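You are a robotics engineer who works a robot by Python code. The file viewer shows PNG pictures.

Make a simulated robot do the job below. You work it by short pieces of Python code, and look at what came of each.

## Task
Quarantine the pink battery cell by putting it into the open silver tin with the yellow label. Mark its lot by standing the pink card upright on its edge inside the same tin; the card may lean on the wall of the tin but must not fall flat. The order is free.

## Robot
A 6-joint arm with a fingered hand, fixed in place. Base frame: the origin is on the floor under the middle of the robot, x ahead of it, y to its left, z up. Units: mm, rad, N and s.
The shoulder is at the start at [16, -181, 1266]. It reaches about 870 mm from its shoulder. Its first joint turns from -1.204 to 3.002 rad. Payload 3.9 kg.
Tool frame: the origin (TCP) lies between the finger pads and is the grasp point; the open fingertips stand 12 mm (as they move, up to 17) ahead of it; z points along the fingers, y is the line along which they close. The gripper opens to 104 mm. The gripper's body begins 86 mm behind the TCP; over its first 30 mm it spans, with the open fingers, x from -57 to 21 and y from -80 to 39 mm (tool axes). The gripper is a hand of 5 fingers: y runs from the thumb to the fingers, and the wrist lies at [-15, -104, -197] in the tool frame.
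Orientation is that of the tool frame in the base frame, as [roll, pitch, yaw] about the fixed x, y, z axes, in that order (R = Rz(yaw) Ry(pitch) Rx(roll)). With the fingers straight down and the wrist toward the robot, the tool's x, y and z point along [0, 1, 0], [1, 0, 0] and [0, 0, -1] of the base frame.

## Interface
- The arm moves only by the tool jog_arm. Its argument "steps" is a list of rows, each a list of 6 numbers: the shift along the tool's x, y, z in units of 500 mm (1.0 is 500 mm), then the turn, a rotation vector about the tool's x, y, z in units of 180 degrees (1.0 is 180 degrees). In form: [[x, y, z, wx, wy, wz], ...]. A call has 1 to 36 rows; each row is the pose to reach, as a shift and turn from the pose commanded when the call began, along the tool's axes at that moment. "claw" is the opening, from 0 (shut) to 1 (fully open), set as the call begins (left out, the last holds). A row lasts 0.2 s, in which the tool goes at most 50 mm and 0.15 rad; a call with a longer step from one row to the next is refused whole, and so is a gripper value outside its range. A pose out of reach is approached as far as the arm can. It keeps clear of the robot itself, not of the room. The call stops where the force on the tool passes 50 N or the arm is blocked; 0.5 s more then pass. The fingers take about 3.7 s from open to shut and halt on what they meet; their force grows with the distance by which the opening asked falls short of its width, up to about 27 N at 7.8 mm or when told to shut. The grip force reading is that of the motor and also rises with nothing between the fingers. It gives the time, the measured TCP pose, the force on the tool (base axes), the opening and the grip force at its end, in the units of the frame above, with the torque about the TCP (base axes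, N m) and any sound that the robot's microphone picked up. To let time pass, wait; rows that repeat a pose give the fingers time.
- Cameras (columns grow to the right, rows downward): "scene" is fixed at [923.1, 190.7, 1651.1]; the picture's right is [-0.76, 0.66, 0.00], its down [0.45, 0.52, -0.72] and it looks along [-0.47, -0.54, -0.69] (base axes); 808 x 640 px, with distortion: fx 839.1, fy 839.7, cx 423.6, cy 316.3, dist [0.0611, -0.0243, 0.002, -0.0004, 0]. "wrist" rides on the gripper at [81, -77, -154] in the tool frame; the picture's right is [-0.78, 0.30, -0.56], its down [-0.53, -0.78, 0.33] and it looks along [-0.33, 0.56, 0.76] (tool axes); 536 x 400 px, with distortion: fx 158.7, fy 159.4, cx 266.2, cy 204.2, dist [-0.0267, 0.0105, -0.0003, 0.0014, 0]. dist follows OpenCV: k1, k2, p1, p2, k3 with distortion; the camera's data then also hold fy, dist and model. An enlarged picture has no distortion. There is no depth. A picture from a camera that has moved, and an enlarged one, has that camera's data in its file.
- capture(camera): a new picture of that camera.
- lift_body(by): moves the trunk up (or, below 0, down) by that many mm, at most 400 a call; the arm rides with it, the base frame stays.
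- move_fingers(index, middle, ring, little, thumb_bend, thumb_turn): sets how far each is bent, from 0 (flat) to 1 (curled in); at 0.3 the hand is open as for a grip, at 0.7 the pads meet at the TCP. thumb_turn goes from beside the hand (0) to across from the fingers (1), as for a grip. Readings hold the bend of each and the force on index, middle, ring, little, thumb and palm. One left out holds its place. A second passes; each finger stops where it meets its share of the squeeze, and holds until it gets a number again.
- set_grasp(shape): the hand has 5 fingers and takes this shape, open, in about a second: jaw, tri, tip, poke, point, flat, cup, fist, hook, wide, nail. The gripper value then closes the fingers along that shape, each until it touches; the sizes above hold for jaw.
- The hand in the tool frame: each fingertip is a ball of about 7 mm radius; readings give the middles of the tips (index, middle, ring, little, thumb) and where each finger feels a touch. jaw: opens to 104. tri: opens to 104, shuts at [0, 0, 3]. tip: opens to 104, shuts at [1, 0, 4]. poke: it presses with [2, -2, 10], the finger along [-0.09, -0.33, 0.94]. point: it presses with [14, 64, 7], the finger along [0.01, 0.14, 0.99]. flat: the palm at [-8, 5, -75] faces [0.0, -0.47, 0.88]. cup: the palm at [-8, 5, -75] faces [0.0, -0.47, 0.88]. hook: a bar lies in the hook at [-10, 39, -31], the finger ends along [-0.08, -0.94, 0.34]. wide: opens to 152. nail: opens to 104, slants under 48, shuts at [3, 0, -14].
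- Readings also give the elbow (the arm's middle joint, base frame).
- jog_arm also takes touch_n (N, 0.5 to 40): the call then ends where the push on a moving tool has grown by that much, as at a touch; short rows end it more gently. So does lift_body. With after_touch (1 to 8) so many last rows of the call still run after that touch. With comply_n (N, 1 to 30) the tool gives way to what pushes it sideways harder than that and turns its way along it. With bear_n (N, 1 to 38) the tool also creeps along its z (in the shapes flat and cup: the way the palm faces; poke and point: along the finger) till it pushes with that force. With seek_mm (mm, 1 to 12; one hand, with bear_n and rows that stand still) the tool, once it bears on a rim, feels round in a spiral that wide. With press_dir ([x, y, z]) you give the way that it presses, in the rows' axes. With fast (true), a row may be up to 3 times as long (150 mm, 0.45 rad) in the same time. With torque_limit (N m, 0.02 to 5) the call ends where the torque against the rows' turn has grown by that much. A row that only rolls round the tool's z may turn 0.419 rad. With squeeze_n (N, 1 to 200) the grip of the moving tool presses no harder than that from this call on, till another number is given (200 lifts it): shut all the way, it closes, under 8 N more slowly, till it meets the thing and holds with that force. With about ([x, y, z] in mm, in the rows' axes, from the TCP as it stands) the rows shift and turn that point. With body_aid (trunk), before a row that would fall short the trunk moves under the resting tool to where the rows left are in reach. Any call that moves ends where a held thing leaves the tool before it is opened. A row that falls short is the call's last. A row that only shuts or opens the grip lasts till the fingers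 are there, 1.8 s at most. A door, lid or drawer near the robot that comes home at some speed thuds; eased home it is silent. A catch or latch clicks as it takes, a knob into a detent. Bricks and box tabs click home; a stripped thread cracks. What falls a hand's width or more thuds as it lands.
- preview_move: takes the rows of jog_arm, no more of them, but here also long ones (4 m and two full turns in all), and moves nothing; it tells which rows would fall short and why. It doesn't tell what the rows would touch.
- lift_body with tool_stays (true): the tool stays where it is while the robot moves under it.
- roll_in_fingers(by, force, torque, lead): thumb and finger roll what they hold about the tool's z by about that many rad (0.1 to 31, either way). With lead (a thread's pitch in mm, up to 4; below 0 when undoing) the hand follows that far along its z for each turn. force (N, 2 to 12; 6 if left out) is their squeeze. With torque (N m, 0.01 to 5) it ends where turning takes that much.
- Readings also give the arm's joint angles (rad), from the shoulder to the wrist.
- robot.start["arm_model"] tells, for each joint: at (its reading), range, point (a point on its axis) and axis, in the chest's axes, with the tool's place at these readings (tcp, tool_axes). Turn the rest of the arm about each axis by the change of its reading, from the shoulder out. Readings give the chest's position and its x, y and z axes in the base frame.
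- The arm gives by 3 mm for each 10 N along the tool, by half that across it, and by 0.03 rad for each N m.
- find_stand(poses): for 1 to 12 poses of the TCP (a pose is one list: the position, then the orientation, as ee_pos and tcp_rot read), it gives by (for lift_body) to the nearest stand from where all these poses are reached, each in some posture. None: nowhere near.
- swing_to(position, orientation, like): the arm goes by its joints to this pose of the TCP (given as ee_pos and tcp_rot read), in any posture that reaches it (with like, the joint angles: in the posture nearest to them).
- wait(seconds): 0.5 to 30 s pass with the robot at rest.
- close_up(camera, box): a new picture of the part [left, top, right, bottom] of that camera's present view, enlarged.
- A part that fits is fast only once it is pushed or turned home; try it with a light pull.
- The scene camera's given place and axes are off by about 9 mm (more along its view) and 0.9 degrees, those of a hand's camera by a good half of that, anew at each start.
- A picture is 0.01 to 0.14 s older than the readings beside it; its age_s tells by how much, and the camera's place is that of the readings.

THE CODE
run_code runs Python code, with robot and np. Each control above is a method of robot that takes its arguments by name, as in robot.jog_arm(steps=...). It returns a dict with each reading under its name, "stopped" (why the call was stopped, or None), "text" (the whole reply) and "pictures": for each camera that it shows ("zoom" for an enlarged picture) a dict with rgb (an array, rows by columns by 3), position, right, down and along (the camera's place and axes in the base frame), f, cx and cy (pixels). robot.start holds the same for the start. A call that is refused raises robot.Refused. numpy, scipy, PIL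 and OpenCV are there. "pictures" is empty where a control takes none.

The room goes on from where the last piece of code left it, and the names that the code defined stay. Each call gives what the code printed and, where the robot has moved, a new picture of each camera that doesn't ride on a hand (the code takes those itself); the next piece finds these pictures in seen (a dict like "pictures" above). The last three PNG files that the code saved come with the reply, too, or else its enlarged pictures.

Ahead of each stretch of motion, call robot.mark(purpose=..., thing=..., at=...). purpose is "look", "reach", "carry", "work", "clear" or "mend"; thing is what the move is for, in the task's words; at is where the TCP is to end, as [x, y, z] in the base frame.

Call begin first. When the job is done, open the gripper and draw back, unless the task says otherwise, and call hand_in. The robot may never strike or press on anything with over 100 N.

Request:
begin()

```text
The code runs in /workdir/runs/start0.
clock: 0.0
ee_pos: [396.7, -249.0, 1292.4]
tcp_rot: [3.14, -0.001, 1.572]
wrist_force: [1.0, 0.4, -0.1]
torque: [-0.01, -0.02, 0.0]
opening: 103.8
finger_force: 0.0
shape: jaw
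bend: [0.3, 0.3, 0.3, 0.3, 0.3, 0.97]
finger forces: [0.0, 0.0, 0.1, 0.0, 0.1, 0.0]
fingertips: [[6.1, 58.3, 2.8], [-10.8, 59.0, 3.7], [-27.5, 59.4, 0.2], [-43.2, 57.5, -18.6], [0.0, -59.4, 2.2]]
joint angles: [0.155, 2.531, 0.0, 1.969, -0.819, 0.754, -2.812]
elbow: [5.9, -369.8, 1538.1]
trunk travel left (down, up): [-369.0, 88.0]
chest position: [-24.5, -4.3, 1265.6]
chest axes: [[0.9998, 0.0003, -0.0218], [-0.0002, 1.0, 0.003], [0.0218, -0.003, 0.9998]]
at 0 s; pictures: scene
```

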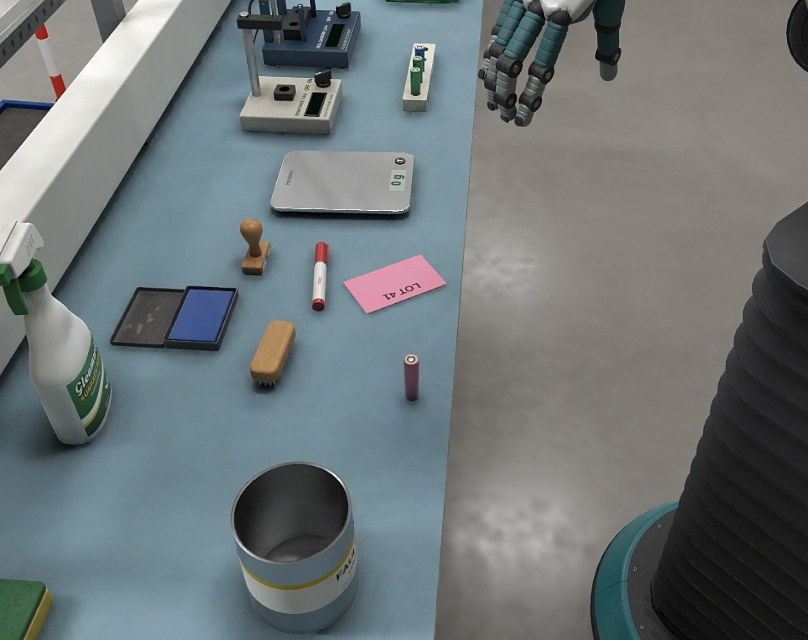

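```python
import json
for k,v in robot.start.items():
    if k not in('pictures','text'): print(k,v)
for k,p in robot.start['pictures'].items():
    print(k,{a:b for a,b in p.items() if a!='rgb'})
from PIL import Image
w=robot.capture(camera='wrist')
p=w['pictures']['wrist'];print({a:b for a,b in p.items() if a!='rgb'})
Image.fromarray(p['rgb']).resize((1072,800)).save('w0.png')
z1=robot.close_up(camera='scene',box=[320,230,480,420]);Image.fromarray(z1['pictures']['zoom']['rgb']).save('z1.png')
z2=robot.close_up(camera='scene',box=[200,440,400,640]);Image.fromarray(z2['pictures']['zoom']['rgb']).save('z2.png')
for z in(z1,z2): print({a:b for a,b in z['pictures']['zoom'].items() if a!='rgb'},z['pictures']['zoom']['rgb'].shape)
```

```text
stopped None
clock 0.0
ee_pos [396.7, -249.0, 1292.4]
tcp_rot [3.14, -0.001, 1.572]
wrist_force [1.0, 0.4, -0.1]
torque [-0.01, -0.02, 0.0]
opening 103.8
finger_force 0.0
shape jaw
bend [0.3, 0.3, 0.3, 0.3, 0.3, 0.97]
finger forces [0.0, 0.0, 0.1, 0.0, 0.1, 0.0]
fingertips [[6.1, 58.3, 2.8], [-10.8, 59.0, 3.7], [-27.5, 59.4, 0.2], [-43.2, 57.5, -18.6], [0.0, -59.4, 2.2]]
joint angles [0.155, 2.531, 0.0, 1.969, -0.819, 0.754, -2.812]
elbow [5.9, -369.8, 1538.1]
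trunk travel left (down, up) [-369.0, 88.0]
chest position [-24.5, -4.3, 1265.6]
chest axes [[0.9998, 0.0003, -0.0218], [-0.0002, 1.0, 0.003], [0.0218, -0.003, 0.9998]]
arm_model {'at': [0.15551, 2.53108, 0.0, 1.96908, -0.81769, 0.75485, -2.8126], 'range': [[-1.15192, 2.96706], [-0.40143, 2.56563], [0.0, 0.0], [0.03491, 2.51327], [-2.86234, 2.86234], [-2.00713, 2.00713], [-3.00197, 3.00197]], 'point': [[39.9, -107.8, 1.4], [39.9, -177.5, 1.6], [27.3, -234.1, 82.1], [27.4, -366.4, 274.7], [128.4, -360.6, 282.2], [310.5, -256.5, 234.2], [344.5, -256.6, 191.0]], 'axis': [[-0.0001, -1.0, 0.003], [-0.9879, -0.0004, -0.1549], [0.0, 0.0, 0.0], [-0.0888, 0.8211, 0.5638], [0.9599, 0.2217, -0.1718], [-0.2548, 0.9453, -0.2038], [0.6189, -0.0025, -0.7855]], 'slides': [False, False, False, False, False, False, False], 'tcp': [419.1, -242.2, 39.2], 'tool_axes': [[-0.0011, 1.0, -0.004], [0.9998, 0.0012, 0.0215], [0.0215, -0.004, -0.9998]]}
scene {'position': array([ 923.1,  190.7, 1651.1]), 'right': array([-0.7555,  0.6552,  0.    ]), 'down': array([ 0.454 ,  0.5235, -0.721 ]), 'along': array([-0.4724, -0.5447, -0.6929]), 'f': 839.1, 'cx': 423.6, 'cy': 316.3, 'fy': 839.7, 'dist': array([ 0.0611, -0.0243,  0.002 , -0.0004,  0.    ]), 'model': 'radial', 'age_s': 0.037}
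wrist {'position': array([ 319.1, -168.3, 1446.3]), 'right': array([ 0.298 , -0.7765,  0.5552]), 'down': array([-0.7759, -0.5358, -0.3329]), 'along': array([ 0.556 , -0.3316, -0.7622]), 'f': 158.7, 'cx': 266.2, 'cy': 204.2, 'fy': 159.4, 'dist': array([-0.0267,  0.0105, -0.0003,  0.0014,  0.    ]), 'model': 'radial', 'age_s': 0.044}
{'position': array([ 319.1, -168.3, 1446.3]), 'right': array([ 0.298 , -0.7765,  0.5552]), 'down': array([-0.7759, -0.5358, -0.3329]), 'along': array([ 0.556 , -0.3316, -0.7622]), 'f': 158.7, 'cx': 266.2, 'cy': 204.2, 'fy': 159.4, 'dist': array([-0.0267,  0.0105, -0.0003,  0.0014,  0.    ]), 'model': 'radial', 'age_s': 0.044}
{'position': array([ 923.1,  190.7, 1651.1]), 'right': array([-0.7555,  0.6552,  0.    ]), 'down': array([ 0.454 ,  0.5235, -0.721 ]), 'along': array([-0.4724, -0.5447, -0.6929]), 'f': 2837.4, 'cx': 483.6, 'cy': 291.4, 'age_s': 0.037} (641, 808, 3)
{'position': array([ 923.1,  190.7, 1651.1]), 'right': array([-0.7555,  0.6552,  0.    ]), 'down': array([ 0.454 ,  0.5235, -0.721 ]), 'along': array([-0.4724, -0.5447, -0.6929]), 'f': 2726.8, 'cx': 802.9, 'cy': -398.9, 'age_s': 0.037} (641, 808, 3)
at 0 s; pictures: w0.png, z1.png, z2.png
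```

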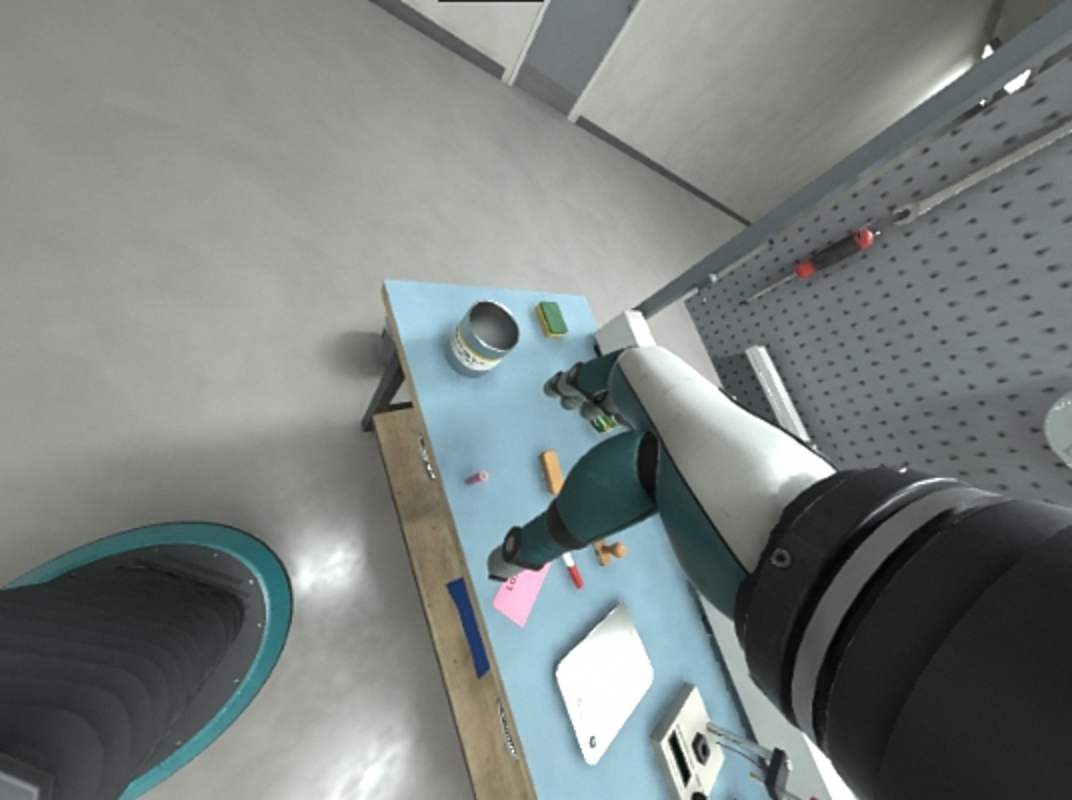

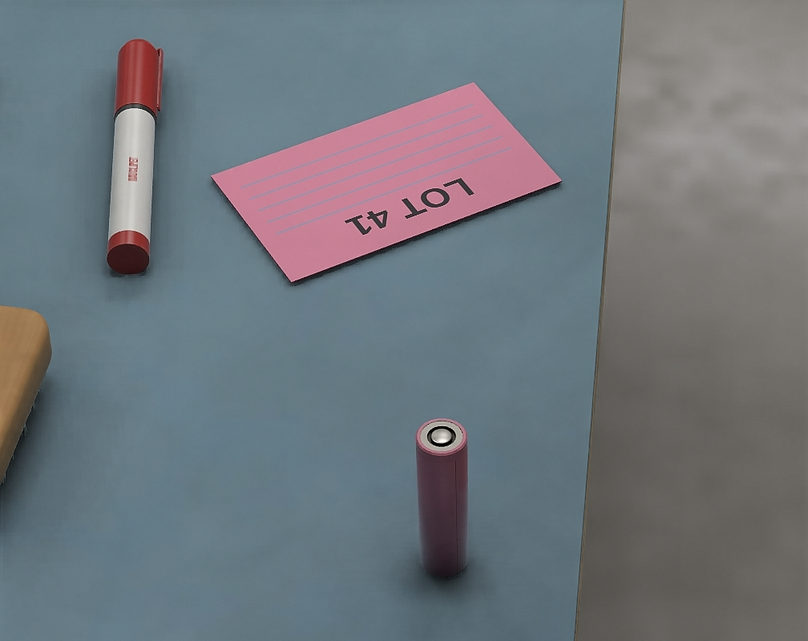

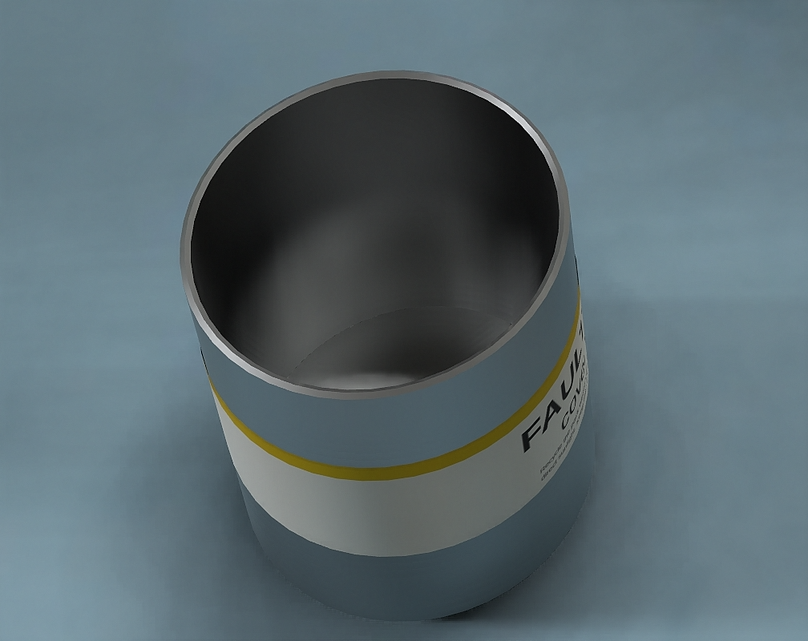

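```python
import cv2
from scipy.spatial.transform import Rotation as Rot
from scipy.optimize import least_squares
def ray(p,uv):
    f=p['f'];fy=p.get('fy',f)
    if 'dist' in p:
        K=np.array([[f,0,p['cx']],[0,fy,p['cy']],[0,0,1]])
        x,y=cv2.undistortPoints(np.array([[uv]],float),K,np.array(p['dist']))[0,0]
    else: x,y=(uv[0]-p['cx'])/f,(uv[1]-p['cy'])/fy
    d=np.array(p['along'])+x*np.array(p['right'])+y*np.array(p['down'])
    return np.array(p['position'],float),d/np.linalg.norm(d)
def onz(p,uv,z):
    o,d=ray(p,uv);return o+d*(z-o[2])/d[2]
def tri(*rs):
    A=sum(np.eye(3)-np.outer(d,d) for o,d in rs);b=sum((np.eye(3)-np.outer(d,d))@o for o,d in rs)
    X=np.linalg.solve(A,b);return X,[round(float(np.linalg.norm(np.cross(X-o,d))),1) for o,d in rs]
def proj(p,X):
    v=np.array(X,float)-p['position'];z=v@p['along'];x=v@p['right']/z;y=v@p['down']/z
    if 'dist' in p:
        k1,k2,p1,p2,k3=p['dist'];r=x*x+y*y;s=1+k1*r+k2*r*r+k3*r**3
        x,y=x*s+2*p1*x*y+p2*(r+2*x*x),y*s+p1*(r+2*y*y)+2*p2*x*y
    return np.stack([p['f']*x+p['cx'],p.get('fy',p['f'])*y+p['cy']],-1)
def zoom(cam,box,name):
    z=robot.close_up(camera=cam,box=box)['pictures']['zoom'];Image.fromarray(z['rgb']).save(name);return z
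np.set_printoptions(precision=3,suppress=True)
S0=robot.start['pictures']['scene'];W0=p;Z1=z1['pictures']['zoom'];Z2=z2['pictures']['zoom']
Wa=zoom('wrist',[200,135,290,202],'wa.png');Wb=zoom('wrist',[200,215,290,282],'wb.png');Wc=zoom('wrist',[220,265,310,332],'wc.png')
print(Wa['rgb'].shape)
```

```text
(396, 536, 3)
at 0 s; pictures: wa.png, wb.png, wc.png
```

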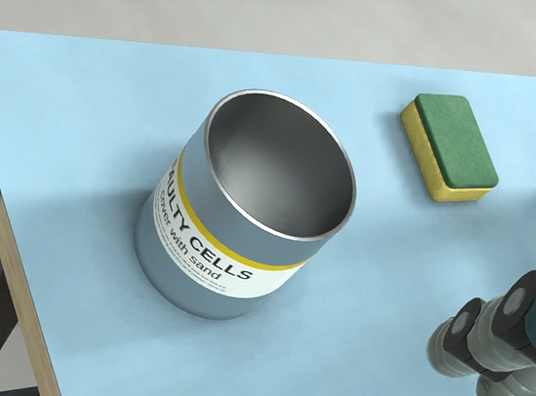

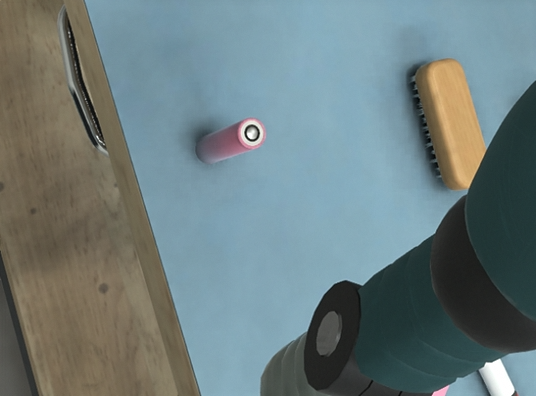

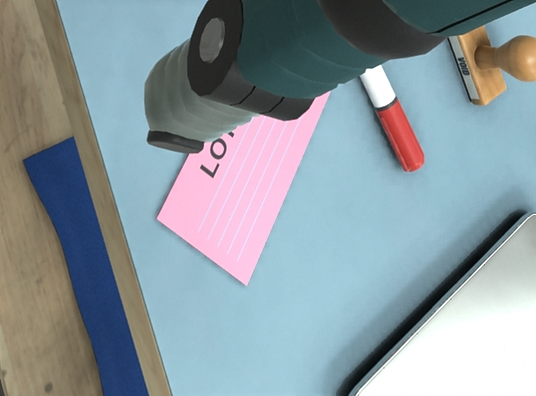

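```python
print('cell top',tri(ray(Z1,(441.5,435)),ray(Wb,(252,132.5))))
print('card A',tri(ray(Z1,(561.5,181)),ray(Wc,(156.5,218))))
print('card B',tri(ray(Z1,(473.5,82.5)),ray(Wc,(247,286))))
print('tin',tri(ray(Z2,(376,234)),ray(Wa,(280.5,164.5))))
for z in (830,850,870):
    C=[onz(Z1,q,z) for q in[(561.5,181),(473.5,82.5),(210.5,176),(291,281.5)]]
    print(z,np.array(C),[np.linalg.norm(C[i]-C[i-1]) for i in range(4)])
    print('edge',[onz(Z1,q,z) for q in[(623.5,0),(574,640)]],[onz(Wc,q,z) for q in[(55,0),(173,395)]],onz(Wb,(87,0),z))
    print('cell foot',onz(Z1,(444,560),z),onz(Wb,(210,149),z))
```

```text
cell top (array([ 501.633, -332.518,  948.204]), [12.5, 12.5])
card A (array([ 333.787, -456.453,  885.164]), [13.9, 13.9])
card B (array([ 319.454, -527.437,  886.721]), [14.3, 14.3])
tin (array([ 738.842, -215.628, 1006.237]), [11.0, 11.0])
830 [[ 292.243 -484.956  830.   ]
 [ 277.408 -560.788  830.   ]
 [ 405.69  -587.683  830.   ]
 [ 420.365 -512.2    830.   ]] [np.float64(130.98697920785838), np.float64(77.26931374952382), np.float64(131.07083245200818), np.float64(76.89699952022943)]
edge [array([ 185.028, -560.483,  830.   ]), array([ 460.066, -292.104,  830.   ])] [array([ 431.554, -378.609,  830.   ]), array([ 257.666, -550.898,  830.   ])] [ 576.816 -239.014  830.   ]
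cell foot [ 471.231 -353.304  830.   ] [ 527.044 -363.19   830.   ]
850 [[ 307.609 -468.499  850.   ]
 [ 293.136 -542.484  850.   ]
 [ 418.293 -568.724  850.   ]
 [ 432.611 -495.079  850.   ]] [np.float64(127.79645480869), np.float64(75.38722109943176), np.float64(127.87826559164995), np.float64(75.0239755397098)]
edge [array([ 203.006, -542.186,  850.   ]), array([ 471.344, -280.344,  850.   ])] [array([ 427.904, -371.784,  850.   ]), array([ 259.66 , -538.483,  850.   ])] [ 568.453 -236.719  850.   ]
cell foot [ 482.238 -340.054  850.   ] [ 520.296 -356.865  850.   ]
870 [[ 322.975 -452.041  870.   ]
 [ 308.863 -524.179  870.   ]
 [ 430.896 -549.764  870.   ]
 [ 444.856 -477.958  870.   ]] [np.float64(124.60593040952168), np.float64(73.50512844933986), np.float64(124.68569873129167), np.float64(73.15095155919019)]
edge [array([ 220.984, -523.889,  870.   ]), array([ 482.623, -268.584,  870.   ])] [array([ 424.255, -364.96 ,  870.   ]), array([ 261.654, -526.067,  870.   ])] [ 560.089 -234.424  870.   ]
cell foot [ 493.244 -326.803  870.   ] [ 513.547 -350.541  870.   ]
at 0 s; pictures: none, as the robot has not moved
```

```python
def pose(r): return np.array(r['ee_pos'],float),Rot.from_euler('xyz',r['tcp_rot']).as_matrix()
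P0,R0=pose(robot.start)
tips0=P0+np.array(robot.start['fingertips'])@R0.T
def draw(p,pts,name,rad=None,scale=1):
    im=np.ascontiguousarray(p['rgb'].copy())
    if scale!=1: im=cv2.resize(im,None,fx=scale,fy=scale,interpolation=cv2.INTER_CUBIC)
    for X in pts:
        u=(proj(p,X)+.5)*scale-.5
        if abs(u).max()>5000: continue
        cv2.circle(im,(int(round(u[0])),int(round(u[1]))),2,(255,0,0),-1)
        if rad: cv2.circle(im,(int(round(u[0])),int(round(u[1]))),int(scale*rad*p['f']/((X-p['position'])@p['along'])),(255,255,0),1)
    Image.fromarray(im).save(name)
Zf=zoom('scene',[470,15,635,140],'zf.png');draw(Zf,tips0,'zf.png',7)
Wf=zoom('wrist',[200,170,360,300],'wf.png');draw(Wf,tips0,'wf.png',7,2)
```

```text
at 0 s; pictures: zf.png, wf.png
```

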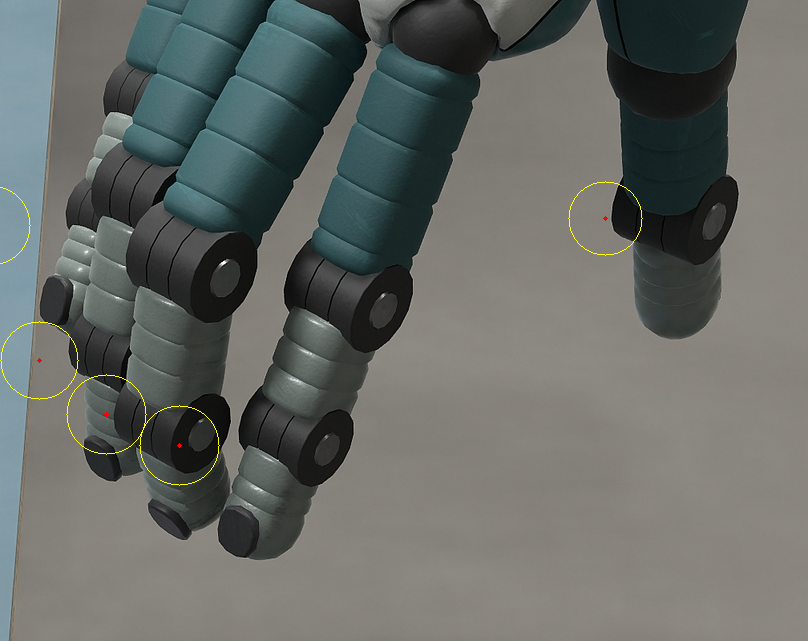

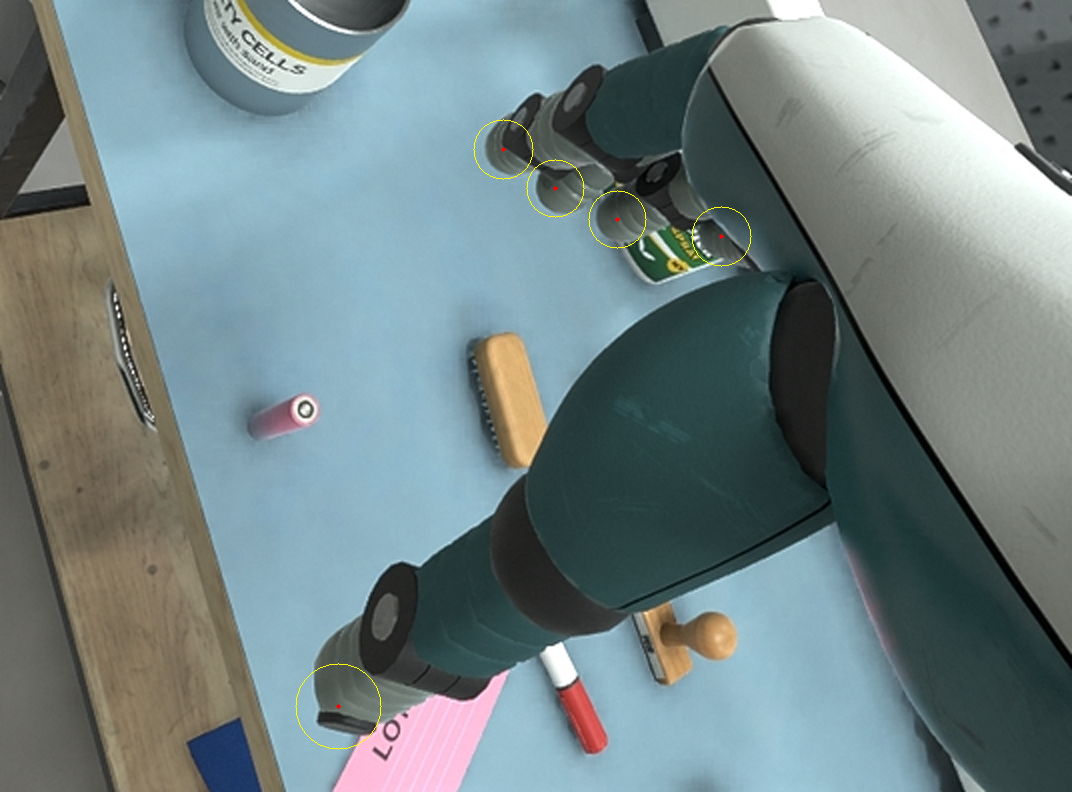

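```python
Z3=zoom('scene',[230,60,440,226],'z3.png')
Wd=zoom('wrist',[270,295,400,392],'wd.png');draw(Wd,[],'wd.png',None,2)
Z4=zoom('scene',[0,533,135,640],'z4.png')
```

```text
at 0 s; pictures: z3.png, wd.png, z4.png
```

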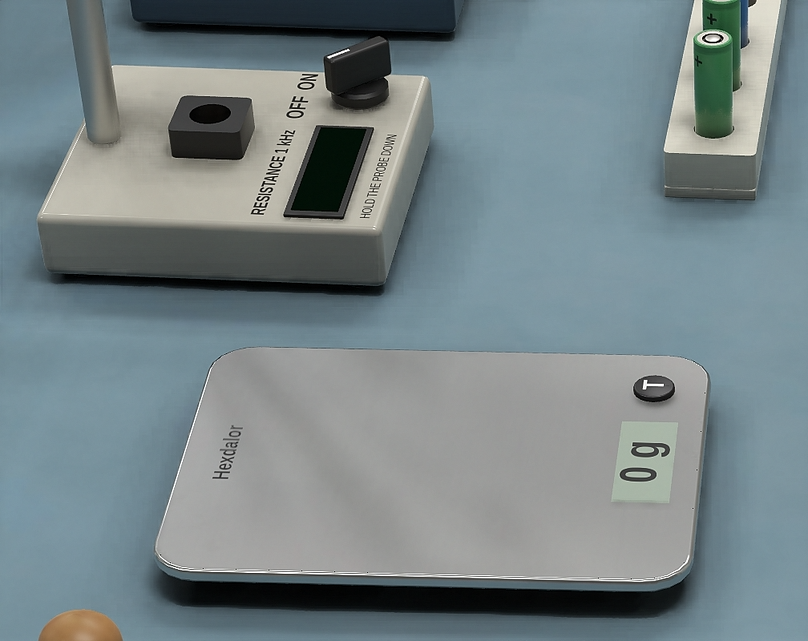

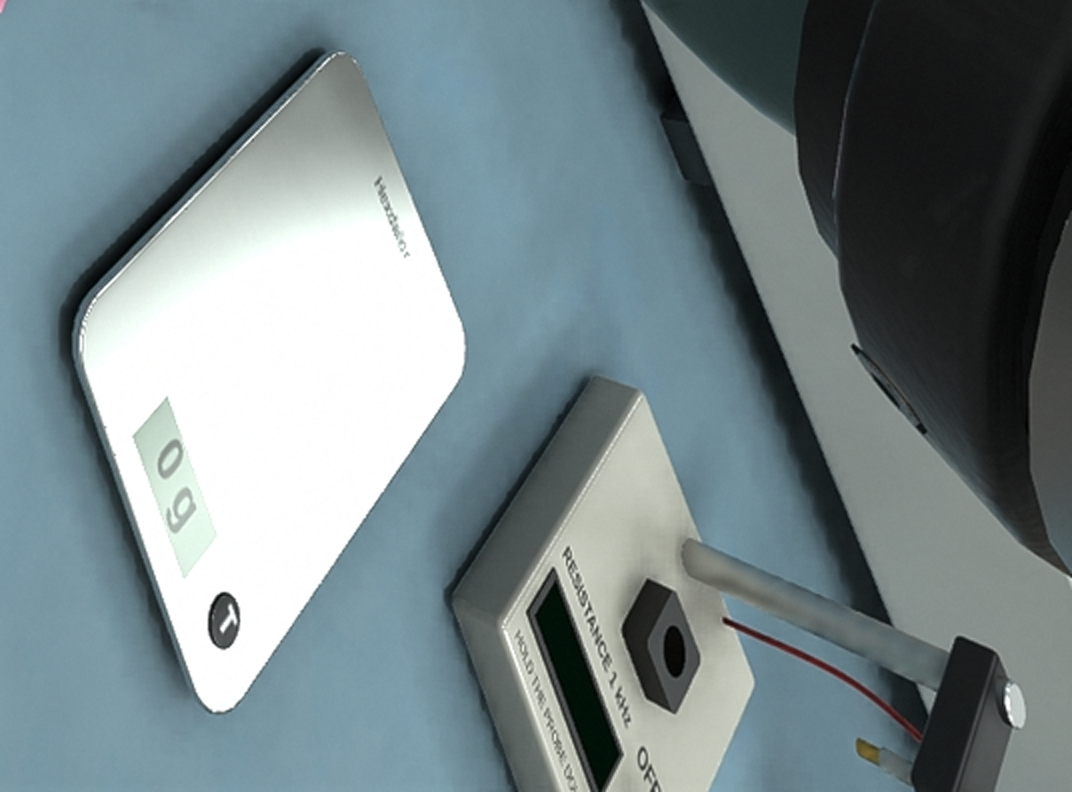

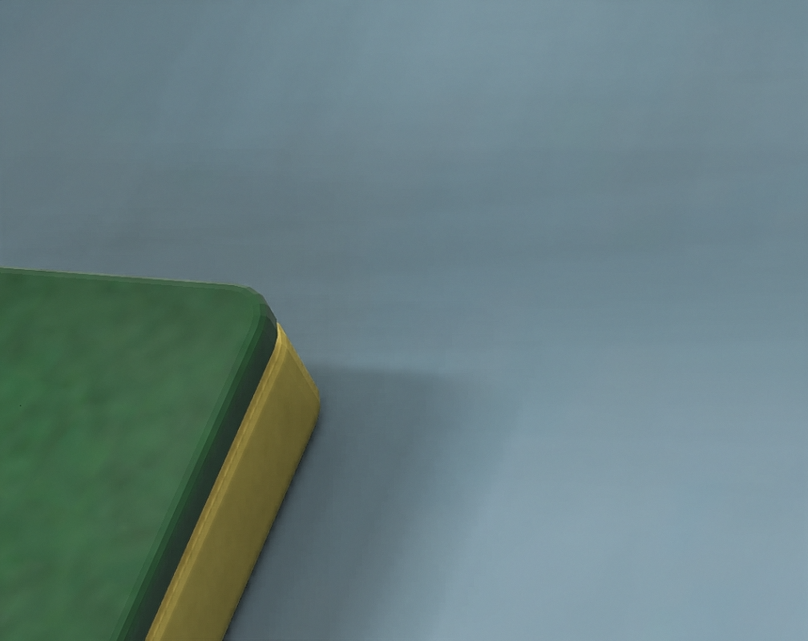

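```python
def corr(p,c):
    M=np.stack([p['right'],p['down'],p['along']],1)
    q={k:v for k,v in p.items()};M2=M@Rot.from_rotvec(c[3:]).as_matrix()
    q['position']=np.array(p['position'])+M@c[:3];q['right'],q['down'],q['along']=M2.T
    return q
def isS(p): return abs(p['position'][0]-923.1)<.2 and abs(p['position'][2]-1651.1)<.2
h=lambda u,v:((u+.5)/2-.5,(v+.5)/2-.5)
# observations: (picture, uv, name or fixed point, sigma mm)
OBS=[(Z1,(441.5,435),'cell',.4),(Wb,(252,132.5),'cell',.6),
(Z1,(561.5,181),'A',.5),(Z1,(473.5,82.5),'B',.5),(Z1,(210.5,176),'C',.5),(Z1,(291,281.5),'D',.5),(Wc,(156.5,218),'A',.7),(Wc,(247,286),'B',.7),
(Z3,(654,385),'T',.7),(Wd,h(226,621),'T',.8),(Z3,(638,474),'O',.7),(Wd,h(170,458),'O',.8),(Z3,(209,113),'H',.8),(Wd,h(675,651),'H',.8),
(Z4,(252,296),'S',2),(Wa,(450,185),'S',2),(S0,(251,229.5),'K',1.2),(Wf,h(714,636),'K',1),
(Zf,(263,518),tips0[0],1.2),(Zf,(187,497),tips0[1],1.5),(Zf,(120,443),tips0[2],1.5),(Zf,(677,297),tips0[4],1.2),
(Wf,h(513,146),tips0[0],1.5),(Wf,h(562,187),tips0[1],1.5),(Wf,h(622,217),tips0[2],1.5),(Wf,h(352,688),tips0[4],1.5)]
EDGE=[(Z1,(622,0)),(Z1,(573,640)),(S0,(434,638)),(S0,(483,2)),(Wc,(55,0)),(Wc,(173,395)),(Wb,(87,0)),(Wb,(201,395)),(Wa,(60,395)),(Wa,(0,190))]
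RIM=[(Z2,q) for q in[(400,70.5),(180.5,258),(570,220),(350,399),(300,97),(500,98),(230,363),(500,348)]]+[(Wa,q) for q in[(252,89),(204,138),(357,192),(306,240)]]
FOOT=[(Z2,q) for q in[(400,621),(300,591),(500,598),(560,551)]]+[(Wa,q) for q in[(134,240),(215,320),(160,295)]]
free=['T','O','H','S','K']
def unpack(x):
    d=dict(cs=x[:6],cw=x[6:12],zt=x[12],card=x[13:18],edge=x[18:20],tin=x[20:24],cell=x[24:27])
    cx,cy,a,L,W=d['card'];u=np.array([np.cos(a),np.sin(a),0]);v=np.array([-np.sin(a),np.cos(a),0]);c=np.array([cx,cy,d['zt']+.8])
    d.update(A=c-u*L/2+v*W/2,B=c-u*L/2-v*W/2,C=c+u*L/2-v*W/2,D=c+u*L/2+v*W/2)
    for i,n in enumerate(free): d[n]=x[27+3*i:30+3*i]
    return d
def resid(x):
    d=unpack(x);r=[d['cs'][:3]/[6,6,10],d['cs'][3:]/.012,d['cw'][:3]/[3,3,5],d['cw'][3:]/.007]
    cc=lambda p:corr(p,d['cs'] if isS(p) else d['cw'])
    for p,uv,n,s in OBS:
        q=cc(p);o,dd=ray(q,uv);X=d[n] if isinstance(n,str) else n
        e=np.cross(X-o,dd);r.append(e/s)
    for p,uv in EDGE:
        X=onz(cc(p),uv,d['zt']);r.append([(X[0]*np.cos(d['edge'][0])+X[1]*np.sin(d['edge'][0])-d['edge'][1])/1.])
    for p,uv in RIM:
        X=onz(cc(p),uv,d['tin'][3]);r.append([(np.linalg.norm(X[:2]-d['tin'][:2])-d['tin'][2])/.7])
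    for p,uv in FOOT:
        X=onz(cc(p),uv,d['zt']);r.append([(np.linalg.norm(X[:2]-d['tin'][:2])-d['tin'][2])/1.2])
    return np.concatenate(r)
x0=np.r_[np.zeros(12),880,390,-505,-.2,127,76,-.79,535,738,-215,52,1006,501,-332,948]
for n in free:
    x0=np.r_[x0,tri(*[ray(p,uv) for p,uv,m,s in OBS if isinstance(m,str) and m==n])[0]]
def fit():
    global sol,D,x0
    sol=least_squares(resid,x0,x_scale='jac',loss='soft_l1');x0=sol.x;D=unpack(sol.x)
    sd=np.sqrt(np.diag(np.linalg.inv(sol.jac.T@sol.jac)))
    for k,v in D.items(): print(k,v)
    print('sd',sd[:27]);print('cost',sol.cost,np.round(resid(sol.x),1))
fit()
cal=lambda p:corr(p,D['cs'] if isS(p) else D['cw'])
print('inner',[np.linalg.norm(onz(cal(Z2),q,D['tin'][3])[:2]-D['tin'][:2]) for q in[(191,258),(559,220),(400,79),(350,389)]])
print('floor',[[np.linalg.norm(onz(cal(Z2),q,D['zt']+dz)[:2]-D['tin'][:2]) for q in[(430,305),(330,337),(510,322)]] for dz in (0,3,6)])
print('cell dia',np.linalg.norm(onz(cal(Z1),(416,436),D['cell'][2])-onz(cal(Z1),(467,436),D['cell'][2])))
```

```text
cs [-7.795 -3.847 -1.87   0.013 -0.009 -0.   ]
cw [-1.917  0.396 -4.031 -0.001 -0.001 -0.003]
zt 889.697873291433
card [ 387.43  -516.576   -0.198  123.87    74.241]
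edge [ -0.791 547.647]
tin [ 739.929 -223.376   53.477 1013.088]
cell [ 502.494 -341.586  953.64 ]
A [ 334.022 -467.982  890.498]
B [ 319.396 -540.768  890.498]
C [ 440.839 -565.17   890.498]
D [ 455.464 -492.384  890.498]
T [ 202.009 -729.66   908.804]
O [ 246.896 -685.328  906.836]
H [  237.996 -1005.017   936.172]
S [ 934.103 -369.73   919.266]
K [ 507.016 -681.602  947.941]
sd [4.327 2.874 6.96  0.003 0.005 0.005 1.292 1.225 2.102 0.004 0.005 0.005
 4.771 2.301 4.05  0.007 1.312 1.041 0.006 2.333 3.223 2.304 0.577 3.545
 1.713 2.217 3.865]
cost 9.202483565363247 [-1.3 -0.6 -0.2  1.  -0.8 -0.  -0.6  0.1 -0.8 -0.1 -0.1 -0.4 -0.2 -0.
  0.1  0.3  0.2  0.1  0.2  0.2 -0.3  0.3 -0.2 -0.1  0.1 -0.3  0.2 -0.5
  0.5 -0.1  0.1 -0.3  0.2 -0.5 -0.   0.  -0.   0.   0.   0.1  0.  -0.
 -0.   0.   0.   0.   0.  -0.  -0.   0.   0.   0.1 -0.  -0.  -1.  -0.2
  0.1  0.5  0.5  0.4 -0.   0.   0.   0.   0.   0.  -0.4  0.8 -0.4  0.3
 -0.3 -0.   0.3 -0.2 -0.1 -0.  -0.3  0.4 -0.2 -0.3 -0.   0.   0.2 -0.1
  0.1  0.1  0.   0.1 -0.1  0.1  0.8  0.5 -0.1 -0.3 -0.7  0.1  1.5 -0.1
 -0.7 -0.4  0.2 -0.1  0.3 -0.7 -2.3  0.   1.  -0.2 -0.1 -0.   0.8 -0.
 -0.5  0.1  0.2  0.8 -0.4 -0.2  0.2]
inner [np.float64(50.56630764150147), np.float64(50.66007283989687), np.float64(50.60660214212256), np.float64(50.04919631005637)]
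floor [[np.float64(53.66287673588189), np.float64(53.68251084269652), np.float64(52.83294478701565)], [np.float64(51.73815095228807), np.float64(51.85228745284338), np.float64(51.33879025411679)], [np.float64(49.81667614375592), np.float64(50.03162970831854), np.float64(49.873709484378765)]]
cell dia 17.494930768577635
at 0 s; pictures: none, as the robot has not moved
```

```python
_res0=resid
EXTRA=[lambda d:[(d['card'][3]-125)/.7,(d['card'][4]-75)/.5,(d['cell'][2]-d['zt']-65)/1.]]
def resid(x):
    d=unpack(x);return np.concatenate([_res0(x)]+[f(d) for f in EXTRA])
def fit(show=('cs','cw','zt','card','edge','tin','cell')):
    global sol,D,x0
    sol=least_squares(resid,x0,x_scale='jac',loss='soft_l1');x0=sol.x;D=unpack(sol.x)
    sd=np.sqrt(np.diag(np.linalg.inv(sol.jac.T@sol.jac)))
    for k in show: print(k,D[k])
    print('sd',sd[12:27]);print('cost',sol.cost)
fit()
AM=robot.start['arm_model'];JR=np.array(AM['range'])
def fk(q,st,dz=0,full=False):
    R=np.eye(3);t=np.zeros(3);pts=[]
    for i in range(7):
        a=np.array(AM['axis'][i]);pt=np.array(AM['point'][i]);pts.append(R@pt+t)
        if np.linalg.norm(a)<.5: continue
        Ri=Rot.from_rotvec(a/np.linalg.norm(a)*(q[i]-AM['at'][i])).as_matrix()
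        t=t+R@(pt-Ri@pt);R=R@Ri
    C=np.array(st['chest axes']).T;c=np.array(st['chest position'])+[0,0,dz]
    P=c+C@(R@np.array(AM['tcp'])+t);Rt=C@R@np.array(AM['tool_axes']).T
    return (P,Rt,c+np.array(pts)@C.T) if full else (P,Rt)
print(fk(robot.start['joint angles'],robot.start,0,True))
idx=[0,1,3,4,5,6]
def ik(P,R,q0,st,dz=0):
    def f(y):
        q=np.zeros(7);q[idx]=y;p,r=fk(q,st,dz)
        return np.r_[p-P,200*Rot.from_matrix(r@R.T).as_rotvec()]
    s=least_squares(f,np.clip(np.array(q0)[idx],JR[idx,0]+1e-3,JR[idx,1]-1e-3),bounds=(JR[idx,0],JR[idx,1]),max_nfev=60)
    q=np.zeros(7);q[idx]=s.x;return q,np.linalg.norm(s.fun)
rng=np.random.default_rng(0)
def allik(P,R,st,dz=0,n=14):
    out=[]
    for i in range(n):
        q,e=ik(P,R,rng.uniform(JR[:,0],JR[:,1]),st,dz)
        if e<1 and not any(abs(q-o).max()<.05 for o in out): out.append(q)
    return out
def ori(yaw,down,roll=0):
    # tool z heads to yaw, 'down' degrees under the level; y up/forward; then roll about z
    a,b=np.radians([yaw,down]);f=np.array([np.cos(a),np.sin(a),0]);u=np.array([0,0,1.])
    z=f*np.cos(b)-u*np.sin(b);y=f*np.sin(b)+u*np.cos(b)
    return np.stack([np.cross(y,z),y,z],1)@Rot.from_euler('z',roll,degrees=True).as_matrix()
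st=robot.start
for name,P,R in [('cell',[502,-342,940],ori(-15,90)),('tin',[740,-223,950],ori(0,90)),('tin75',[740,-223,950],ori(0,75)),('tin hi',[740,-223,1140],ori(0,90)),('card1',[275,-490,886],ori(-12,0)),('card1 45',[300,-440,886],ori(-45,0)),('card2',[275,-490,886],ori(-12,0,180))]:
    for dz in(0,-150,-300):
        print(name,dz,allik(np.array(P,float),R,st,dz,8))
```

```text
cs [-7.591 -2.809 -6.741  0.012 -0.01  -0.   ]
cw [-1.823  0.224 -4.806 -0.002 -0.001 -0.003]
zt 886.1088900041717
card [ 387.133 -519.151   -0.198  124.848   74.935]
edge [ -0.79  548.502]
tin [ 741.929 -223.467   53.856 1010.55 ]
cell [ 503.005 -342.501  950.936]
sd [2.535 2.288 2.698 0.007 0.598 0.435 0.006 2.062 2.285 2.291 0.376 2.088
 1.639 1.832 2.306]
cost 9.568806330141603
(array([ 395.662, -246.664, 1294.783]), array([[-0.001,  1.   ,  0.   ],
       [ 1.   ,  0.001, -0.002],
       [-0.002,  0.   , -1.   ]]), array([[  15.444, -112.092, 1265.806],
       [  15.462, -181.793, 1265.797],
       [   4.673, -238.645, 1346.387],
       [   9.097, -371.538, 1538.537],
       [ 110.242, -365.734, 1543.806],
       [ 291.208, -261.456, 1492.009],
       [ 324.288, -261.445, 1448.098]]))
cell 0 [array([ 0.32 ,  0.751,  0.   ,  1.755, -2.581,  1.399, -2.774]), array([ 0.311,  0.343,  0.   ,  1.909,  0.167, -1.568,  0.324]), array([-0.915,  2.353,  0.   ,  1.926,  0.25 , -0.476,  2.335])]
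cell -150 [array([-0.451,  2.344,  0.   ,  2.125,  0.971, -0.546,  1.672]), array([ 0.639,  0.387,  0.   ,  2.007,  0.252, -1.982,  0.319])]
cell -300 []
tin 0 []
tin -150 [array([ 1.335, -0.01 ,  0.   ,  0.643, -0.008, -1.311,  0.008])]
tin -300 []
tin75 0 [array([ 0.889,  0.215,  0.   ,  0.875, -2.855,  0.854,  2.959]), array([ 0.883, -0.011,  0.   ,  0.941, -0.014, -0.894,  0.008])]
tin75 -150 [array([ 1.065, -0.011,  0.   ,  1.097, -0.012, -1.232,  0.006])]
tin75 -300 [array([ 1.39 , -0.011,  0.   ,  0.952, -0.01 , -1.413,  0.006])]
tin hi 0 [array([ 1.423, -0.009,  0.   ,  0.595, -0.007, -1.35 ,  0.008])]
tin hi -150 []
tin hi -300 []
card1 0 [array([-0.53 ,  0.537,  0.   ,  1.329,  0.673,  1.4  , -0.03 ])]
card1 -150 []
card1 -300 []
card1 45 0 [array([-0.411,  0.41 ,  0.   ,  1.26 , -2.155, -1.474,  2.682])]
card1 45 -150 [array([-0.694,  0.585,  0.   ,  2.257,  1.286,  1.306, -1.217]), array([-0.65 ,  0.697,  0.   ,  1.847, -1.815, -1.432,  2.285])]
card1 45 -300 []
card2 0 []
card2 -150 []
card2 -300 []
at 0 s; pictures: none, as the robot has not moved
```

```python
AX=[np.array(a)/max(np.linalg.norm(a),1e-9) for a in AM['axis']];PT=np.array(AM['point']);TCP=np.array(AM['tcp']);TA=np.array(AM['tool_axes']).T
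U_,_,V_=np.linalg.svd(TA);TA=U_@V_
KK=[np.array([[0,-a[2],a[1]],[a[2],0,-a[0]],[-a[1],a[0],0]]) for a in AX];K2=[k@k for k in KK];I3=np.eye(3)
def fkj(q,st,dz=0):
    R=np.array(st['chest axes']).T;t=np.array(st['chest position'])+[0,0,dz];ps=[];ax=[]
    for i in idx:
        ps.append(R@PT[i]+t);ax.append(R@AX[i]);a=q[i]-AM['at'][i]
        Ri=I3+np.sin(a)*KK[i]+(1-np.cos(a))*K2[i];t=t+R@(PT[i]-Ri@PT[i]);R=R@Ri
    P=R@TCP+t;ps=np.array(ps);ax=np.array(ax)
    return P,R@TA,np.vstack([np.cross(ax,P-ps).T,200*ax.T]),ps
def ik(P,R,q0,st,dz=0,n=60):
    q=np.array(q0,float)
    for k in range(n):
        p,r,J,_=fkj(q,st,dz);e=np.r_[P-p,200*cv2.Rodrigues(R@r.T)[0].ravel()];en=np.linalg.norm(e)
        if en<.3: break
        dq=J.T@np.linalg.solve(J@J.T+(4+en*2)*np.eye(6),e);dq*=min(1,.5/max(abs(dq).max(),1e-9))
        q[idx]+=dq;q=np.clip(q,JR[:,0],JR[:,1])
    return q,en
def marg(q): return min((q-JR[:,0])[idx].min(),(JR[:,1]-q)[idx].min())
np.set_printoptions(precision=2,suppress=True,linewidth=220)
import time;t=time.time()
def show(name,P,R,dz):
    print(name,dz,*[q[idx] for q in sorted(allik(np.array(P,float),R,st,dz,24),key=lambda q:(q[1]>1.5,q[5]))])
for dz in(0,-120):
  for yaw in(-45,-30,-12):
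    for dn,ro in((0,0),(15,0),(0,180)):
        show(f'card yaw{yaw} dn{dn} roll{ro}',[300,-470,886],ori(yaw,dn,ro),dz)
for dz in (0,):
  for yaw in(-60,-30,0,30,60,90):
    for dn in (90,75):
      for z in(960,1140): show(f'tin yaw{yaw} dn{dn} z{z}',[742,-223,z],ori(yaw,dn),dz)
      show(f'  cell yaw{yaw} dn{dn}',[503,-342,940],ori(yaw,dn),dz)
print(time.time()-t)
```

```text
card yaw-45 dn0 roll0 0 [-0.4   0.47  1.21 -2.11 -1.48  2.73] [-0.43  0.31  1.59  0.94  1.32 -0.73]
card yaw-45 dn15 roll0 0 [-0.55  0.51  1.48 -1.88 -1.24  2.54] [-0.59  0.43  1.9   1.32  1.14 -1.  ]
card yaw-45 dn0 roll180 0 [-0.63  0.54  2.1  -0.5  -1.05 -1.74]
card yaw-30 dn0 roll0 0 [-0.46  0.57  1.17 -2.21 -1.45  2.99] [-0.49  0.4   1.52  0.82  1.29 -0.44]
card yaw-30 dn15 roll0 0 [-0.64  0.67  1.45 -1.99 -1.2   2.82] [-0.68  0.55  1.85  1.19  1.07 -0.7 ]
card yaw-30 dn0 roll180 0 [-0.91  0.93  2.07 -0.58 -0.81 -1.36]
card yaw-12 dn0 roll0 0 [-0.46  0.69  1.06 -2.37 -1.49 -2.96] [-0.49  0.49  1.36  0.63  1.34 -0.06]
card yaw-12 dn15 roll0 0 [-0.72  0.66  1.7   0.92  1.06 -0.28]
card yaw-12 dn0 roll180 0
card yaw-45 dn0 roll0 -120 [-0.62  0.71  1.7  -1.82 -1.45  2.42] [-0.67  0.62  2.11  1.29  1.35 -1.1 ]
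card yaw-45 dn15 roll0 -120 [-0.76  0.81  1.92 -1.53 -1.37  2.25] [-0.82  0.96  2.34  1.76  1.53 -1.26]
card yaw-45 dn0 roll180 -120
card yaw-30 dn0 roll0 -120 [-0.75  0.88  1.65 -1.84 -1.47  2.69] [-0.8   0.8   2.07  1.27  1.37 -0.82]
card yaw-30 dn15 roll0 -120 [-1.    1.13  1.87 -1.5  -1.48  2.57] [-1.1   1.36  2.29  1.79  1.74 -0.92]
card yaw-30 dn0 roll180 -120
card yaw-12 dn0 roll0 -120 [-0.9   0.97  1.95  1.16  1.42 -0.47]
card yaw-12 dn15 roll0 -120
card yaw-12 dn0 roll180 -120
tin yaw-60 dn90 z960 0
tin yaw-60 dn90 z1140 0
  cell yaw-60 dn90 0 [ 0.45  0.08  1.69 -0.48 -1.73  0.86]
tin yaw-60 dn75 z960 0
tin yaw-60 dn75 z1140 0
  cell yaw-60 dn75 0 [ 0.34 -0.03  1.7  -0.78 -1.48  0.9 ] [ 0.32  0.34  1.95  2.71  1.72 -2.3 ]
tin yaw-30 dn90 z960 0 [ 1.32 -0.08  0.13 -0.47 -0.92  0.79]
tin yaw-30 dn90 z1140 0 [ 1.49 -0.09  0.38 -0.37 -1.31  0.61]
  cell yaw-30 dn90 0 [ 0.35  0.23  1.86 -0.08 -1.62  0.48] [ 0.35  0.67  1.8  -2.8   1.55 -2.55] [-0.93  2.47  1.98  0.47 -0.62  2.49]
tin yaw-30 dn75 z960 0 [ 0.96 -0.13  0.71 -0.68 -0.94  0.8 ] [ 0.93  0.06  0.96  2.75  1.07 -2.61]
tin yaw-30 dn75 z1140 0 [ 1.19 -0.14  0.87 -0.56 -1.28  0.58]
  cell yaw-30 dn75 0 [ 0.19  0.17  1.95 -0.28 -1.32  0.52] [-1.01  2.46  2.04  0.17 -0.96  2.73]
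tin yaw0 dn90 z960 0 [ 1.2  -0.01  0.46 -0.01 -0.99  0.01]
tin yaw0 dn90 z1140 0 [ 1.44 -0.01  0.56 -0.01 -1.33  0.01]
  cell yaw0 dn90 0 [ 0.3   0.46  1.91  0.43 -1.51  0.15] [-0.91  2.28  1.82 -0.03 -0.25  2.31]
tin yaw0 dn75 z960 0 [ 0.9  -0.01  0.95 -0.01 -0.91  0.01] [ 0.9   0.22  0.88 -2.86  0.87  2.96]
tin yaw0 dn75 z1140 0 [ 1.14 -0.01  1.07 -0.01 -1.29  0.01]
  cell yaw0 dn75 0 [ 0.08  0.54  2.02  0.38 -1.13  0.25] [ 0.1   0.93  1.79 -2.37  0.88 -2.91] [-0.96  2.18  1.83 -0.55 -0.51  2.7 ]
tin yaw30 dn90 z960 0
tin yaw30 dn90 z1140 0
  cell yaw30 dn90 0 [ 0.34  0.62  1.81  0.9  -1.47 -0.32] [ 0.38  0.79  1.44 -2.01  1.3   2.52] [-0.96  2.56  1.49 -2.38 -0.36 -1.76] [-0.9   2.43  1.86  1.74  0.19  0.24]
tin yaw30 dn75 z960 0 [ 1.08  0.13  0.7   0.64 -1.03 -0.74] [ 1.15  0.27  0.26 -2.2   0.87  1.98]
tin yaw30 dn75 z1140 0 [ 1.28  0.14  0.87  0.54 -1.35 -0.53] [ 1.32  0.3   0.55 -2.41  1.21  2.33]
  cell yaw30 dn75 0 [ 0.13  0.81  1.89  1.13 -1.02 -0.32] [-0.97  2.36  1.49 -1.96 -0.5  -2.34] [-0.92  2.3   1.9   1.88  0.44 -0.04]
tin yaw60 dn90 z960 0
tin yaw60 dn90 z1140 0
  cell yaw60 dn90 0 [ 0.52  0.61  1.58  1.16 -1.69 -0.87] [ 0.56  0.7   1.16 -1.92  1.59  1.9 ] [-1.05  2.35  1.48  0.5   0.64  0.96]
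tin yaw60 dn75 z960 0
tin yaw60 dn75 z1140 0
  cell yaw60 dn75 0 [ 0.42  0.76  1.54  1.52 -1.44 -0.97] [ 0.47  0.74  1.08 -1.6   1.46  1.75] [-1.12  2.29  1.47  0.79  0.83  0.65]
tin yaw90 dn90 z960 0
tin yaw90 dn90 z1140 0
  cell yaw90 dn90 0 [ 0.79  0.6   0.85 -2.09  1.9   1.33]
tin yaw90 dn75 z960 0
tin yaw90 dn75 z1140 0
  cell yaw90 dn75 0 [ 0.79  0.57  1.04  1.38 -1.98 -1.49] [ 0.87  0.61  0.55 -1.93  1.92  1.18]
13.693179368972778
at 0 s; pictures: none, as the robot has not moved
```

```python
from scipy.spatial.transform import Slerp
cur=robot.start;Pc,Rc=pose(cur)
def row(P,R,Pb=None,Rb=None):
    Pb=Pc if Pb is None else Pb;Rb=Rc if Rb is None else Rb
    return list(map(float,np.r_[Rb.T@(np.array(P)-Pb)/500,Rot.from_matrix(Rb.T@R).as_rotvec()/np.pi]))
eul=lambda R:[float(a) for a in Rot.from_matrix(R).as_euler('xyz')]
Pp=np.array([500,-342,1040.]);Rp=ori(-5,85)
print(robot.preview_move(steps=[row(Pp,Rp)])['text'])
q0=np.array(cur['joint angles'])
for q in allik(Pp,Rp,st,0,30):
    print(q)
    if q[1]<1.5:
        for s in np.linspace(0,1,9):
            p_,r_,_,ps=fkj(q0+(q-q0)*s,st);print('   ',p_,r_[:,2],ps[2],ps[5])
```

```text
every row is in reach
fingertips at the last pose, as now bent (base frame): [[557.0, -341.0, 1044.0], [557.0, -358.0, 1043.0], [555.0, -375.0, 1047.0], [550.0, -389.0, 1066.0], [440.0, -336.0, 1035.0]]
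[ 0.41  0.53  0.    2.08  0.44 -1.69  0.31]
    [ 395.66 -246.66 1294.78] [ 0. -0. -1.] [   9.1  -371.54 1538.54] [ 324.29 -261.45 1448.1 ]
    [ 441.84 -196.17 1359.96] [ 0.26  0.64 -0.72] [   9.64 -432.85 1483.44] [ 331.1  -284.59 1453.44]
    [ 471.63 -214.25 1453.93] [ 0.45  0.89 -0.03] [  16.25 -478.47 1415.48] [ 337.11 -317.79 1455.54]
    [ 487.79 -302.99 1515.4 ] [0.54 0.56 0.63] [  29.18 -505.57 1339.3 ] [ 343.97 -358.73 1444.51]
    [ 498.5  -421.11 1499.44] [ 0.55 -0.12  0.83] [  47.97 -512.45 1260.02] [ 353.72 -398.46 1413.74]
    [ 509.44 -509.1  1402.95] [ 0.53 -0.71  0.46] [  71.49 -498.67 1182.91] [ 367.49 -424.84 1363.37]
    [ 518.68 -523.9  1262.44] [ 0.46 -0.86 -0.21] [  97.98 -465.11 1113.  ] [ 384.4  -427.36 1300.72]
    [ 518.16 -459.35 1128.93] [ 0.32 -0.54 -0.78] [ 125.2  -413.84 1054.77] [ 401.46 -401.33 1237.71]
    [ 499.99 -341.98 1040.  ] [ 0.09 -0.01 -1.  ] [ 150.61 -348.09 1011.81] [ 414.59 -349.5  1186.51]
[ 0.42  0.93  0.    1.83 -2.33  1.42 -2.86]
    [ 395.66 -246.66 1294.78] [ 0. -0. -1.] [   9.1  -371.54 1538.54] [ 324.29 -261.45 1448.1 ]
    [ 394.49 -285.   1278.03] [ 0.02 -0.01 -1.  ] [   7.16 -421.78 1495.51] [ 321.36 -301.3  1430.36]
    [ 398.61 -319.15 1253.79] [ 0.04 -0.01 -1.  ] [   9.91 -462.39 1443.74] [ 322.66 -335.72 1404.71]
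    [ 407.81 -347.03 1223.38] [ 0.06 -0.02 -1.  ] [  17.72 -491.74 1385.61] [ 328.53 -362.88 1372.66]
    [ 421.5  -366.85 1188.41] [ 0.08 -0.03 -1.  ] [  30.64 -508.64 1323.78] [ 338.96 -381.24 1336.05]
    [ 438.81 -377.13 1150.65] [ 0.1  -0.03 -1.  ] [  48.29 -512.43 1261.03] [ 353.6  -389.64 1296.95]
    [ 458.58 -376.8  1112.02] [ 0.1  -0.03 -0.99] [  69.95 -502.95 1200.14] [ 371.78 -387.31 1257.54]
    [ 479.47 -365.17 1074.48] [ 0.1  -0.02 -0.99] [  94.54 -480.58 1143.75] [ 392.53 -373.89 1220.02]
    [ 500.   -341.99 1040.  ] [ 0.09 -0.01 -1.  ] [ 120.72 -446.22 1094.26] [ 414.59 -349.51 1186.51]
[-0.57  2.14  0.    2.1   0.52 -0.5   1.75]
[-0.58  2.47  0.    1.78 -1.89  0.2  -1.85]
at 0 s; pictures: scene
```

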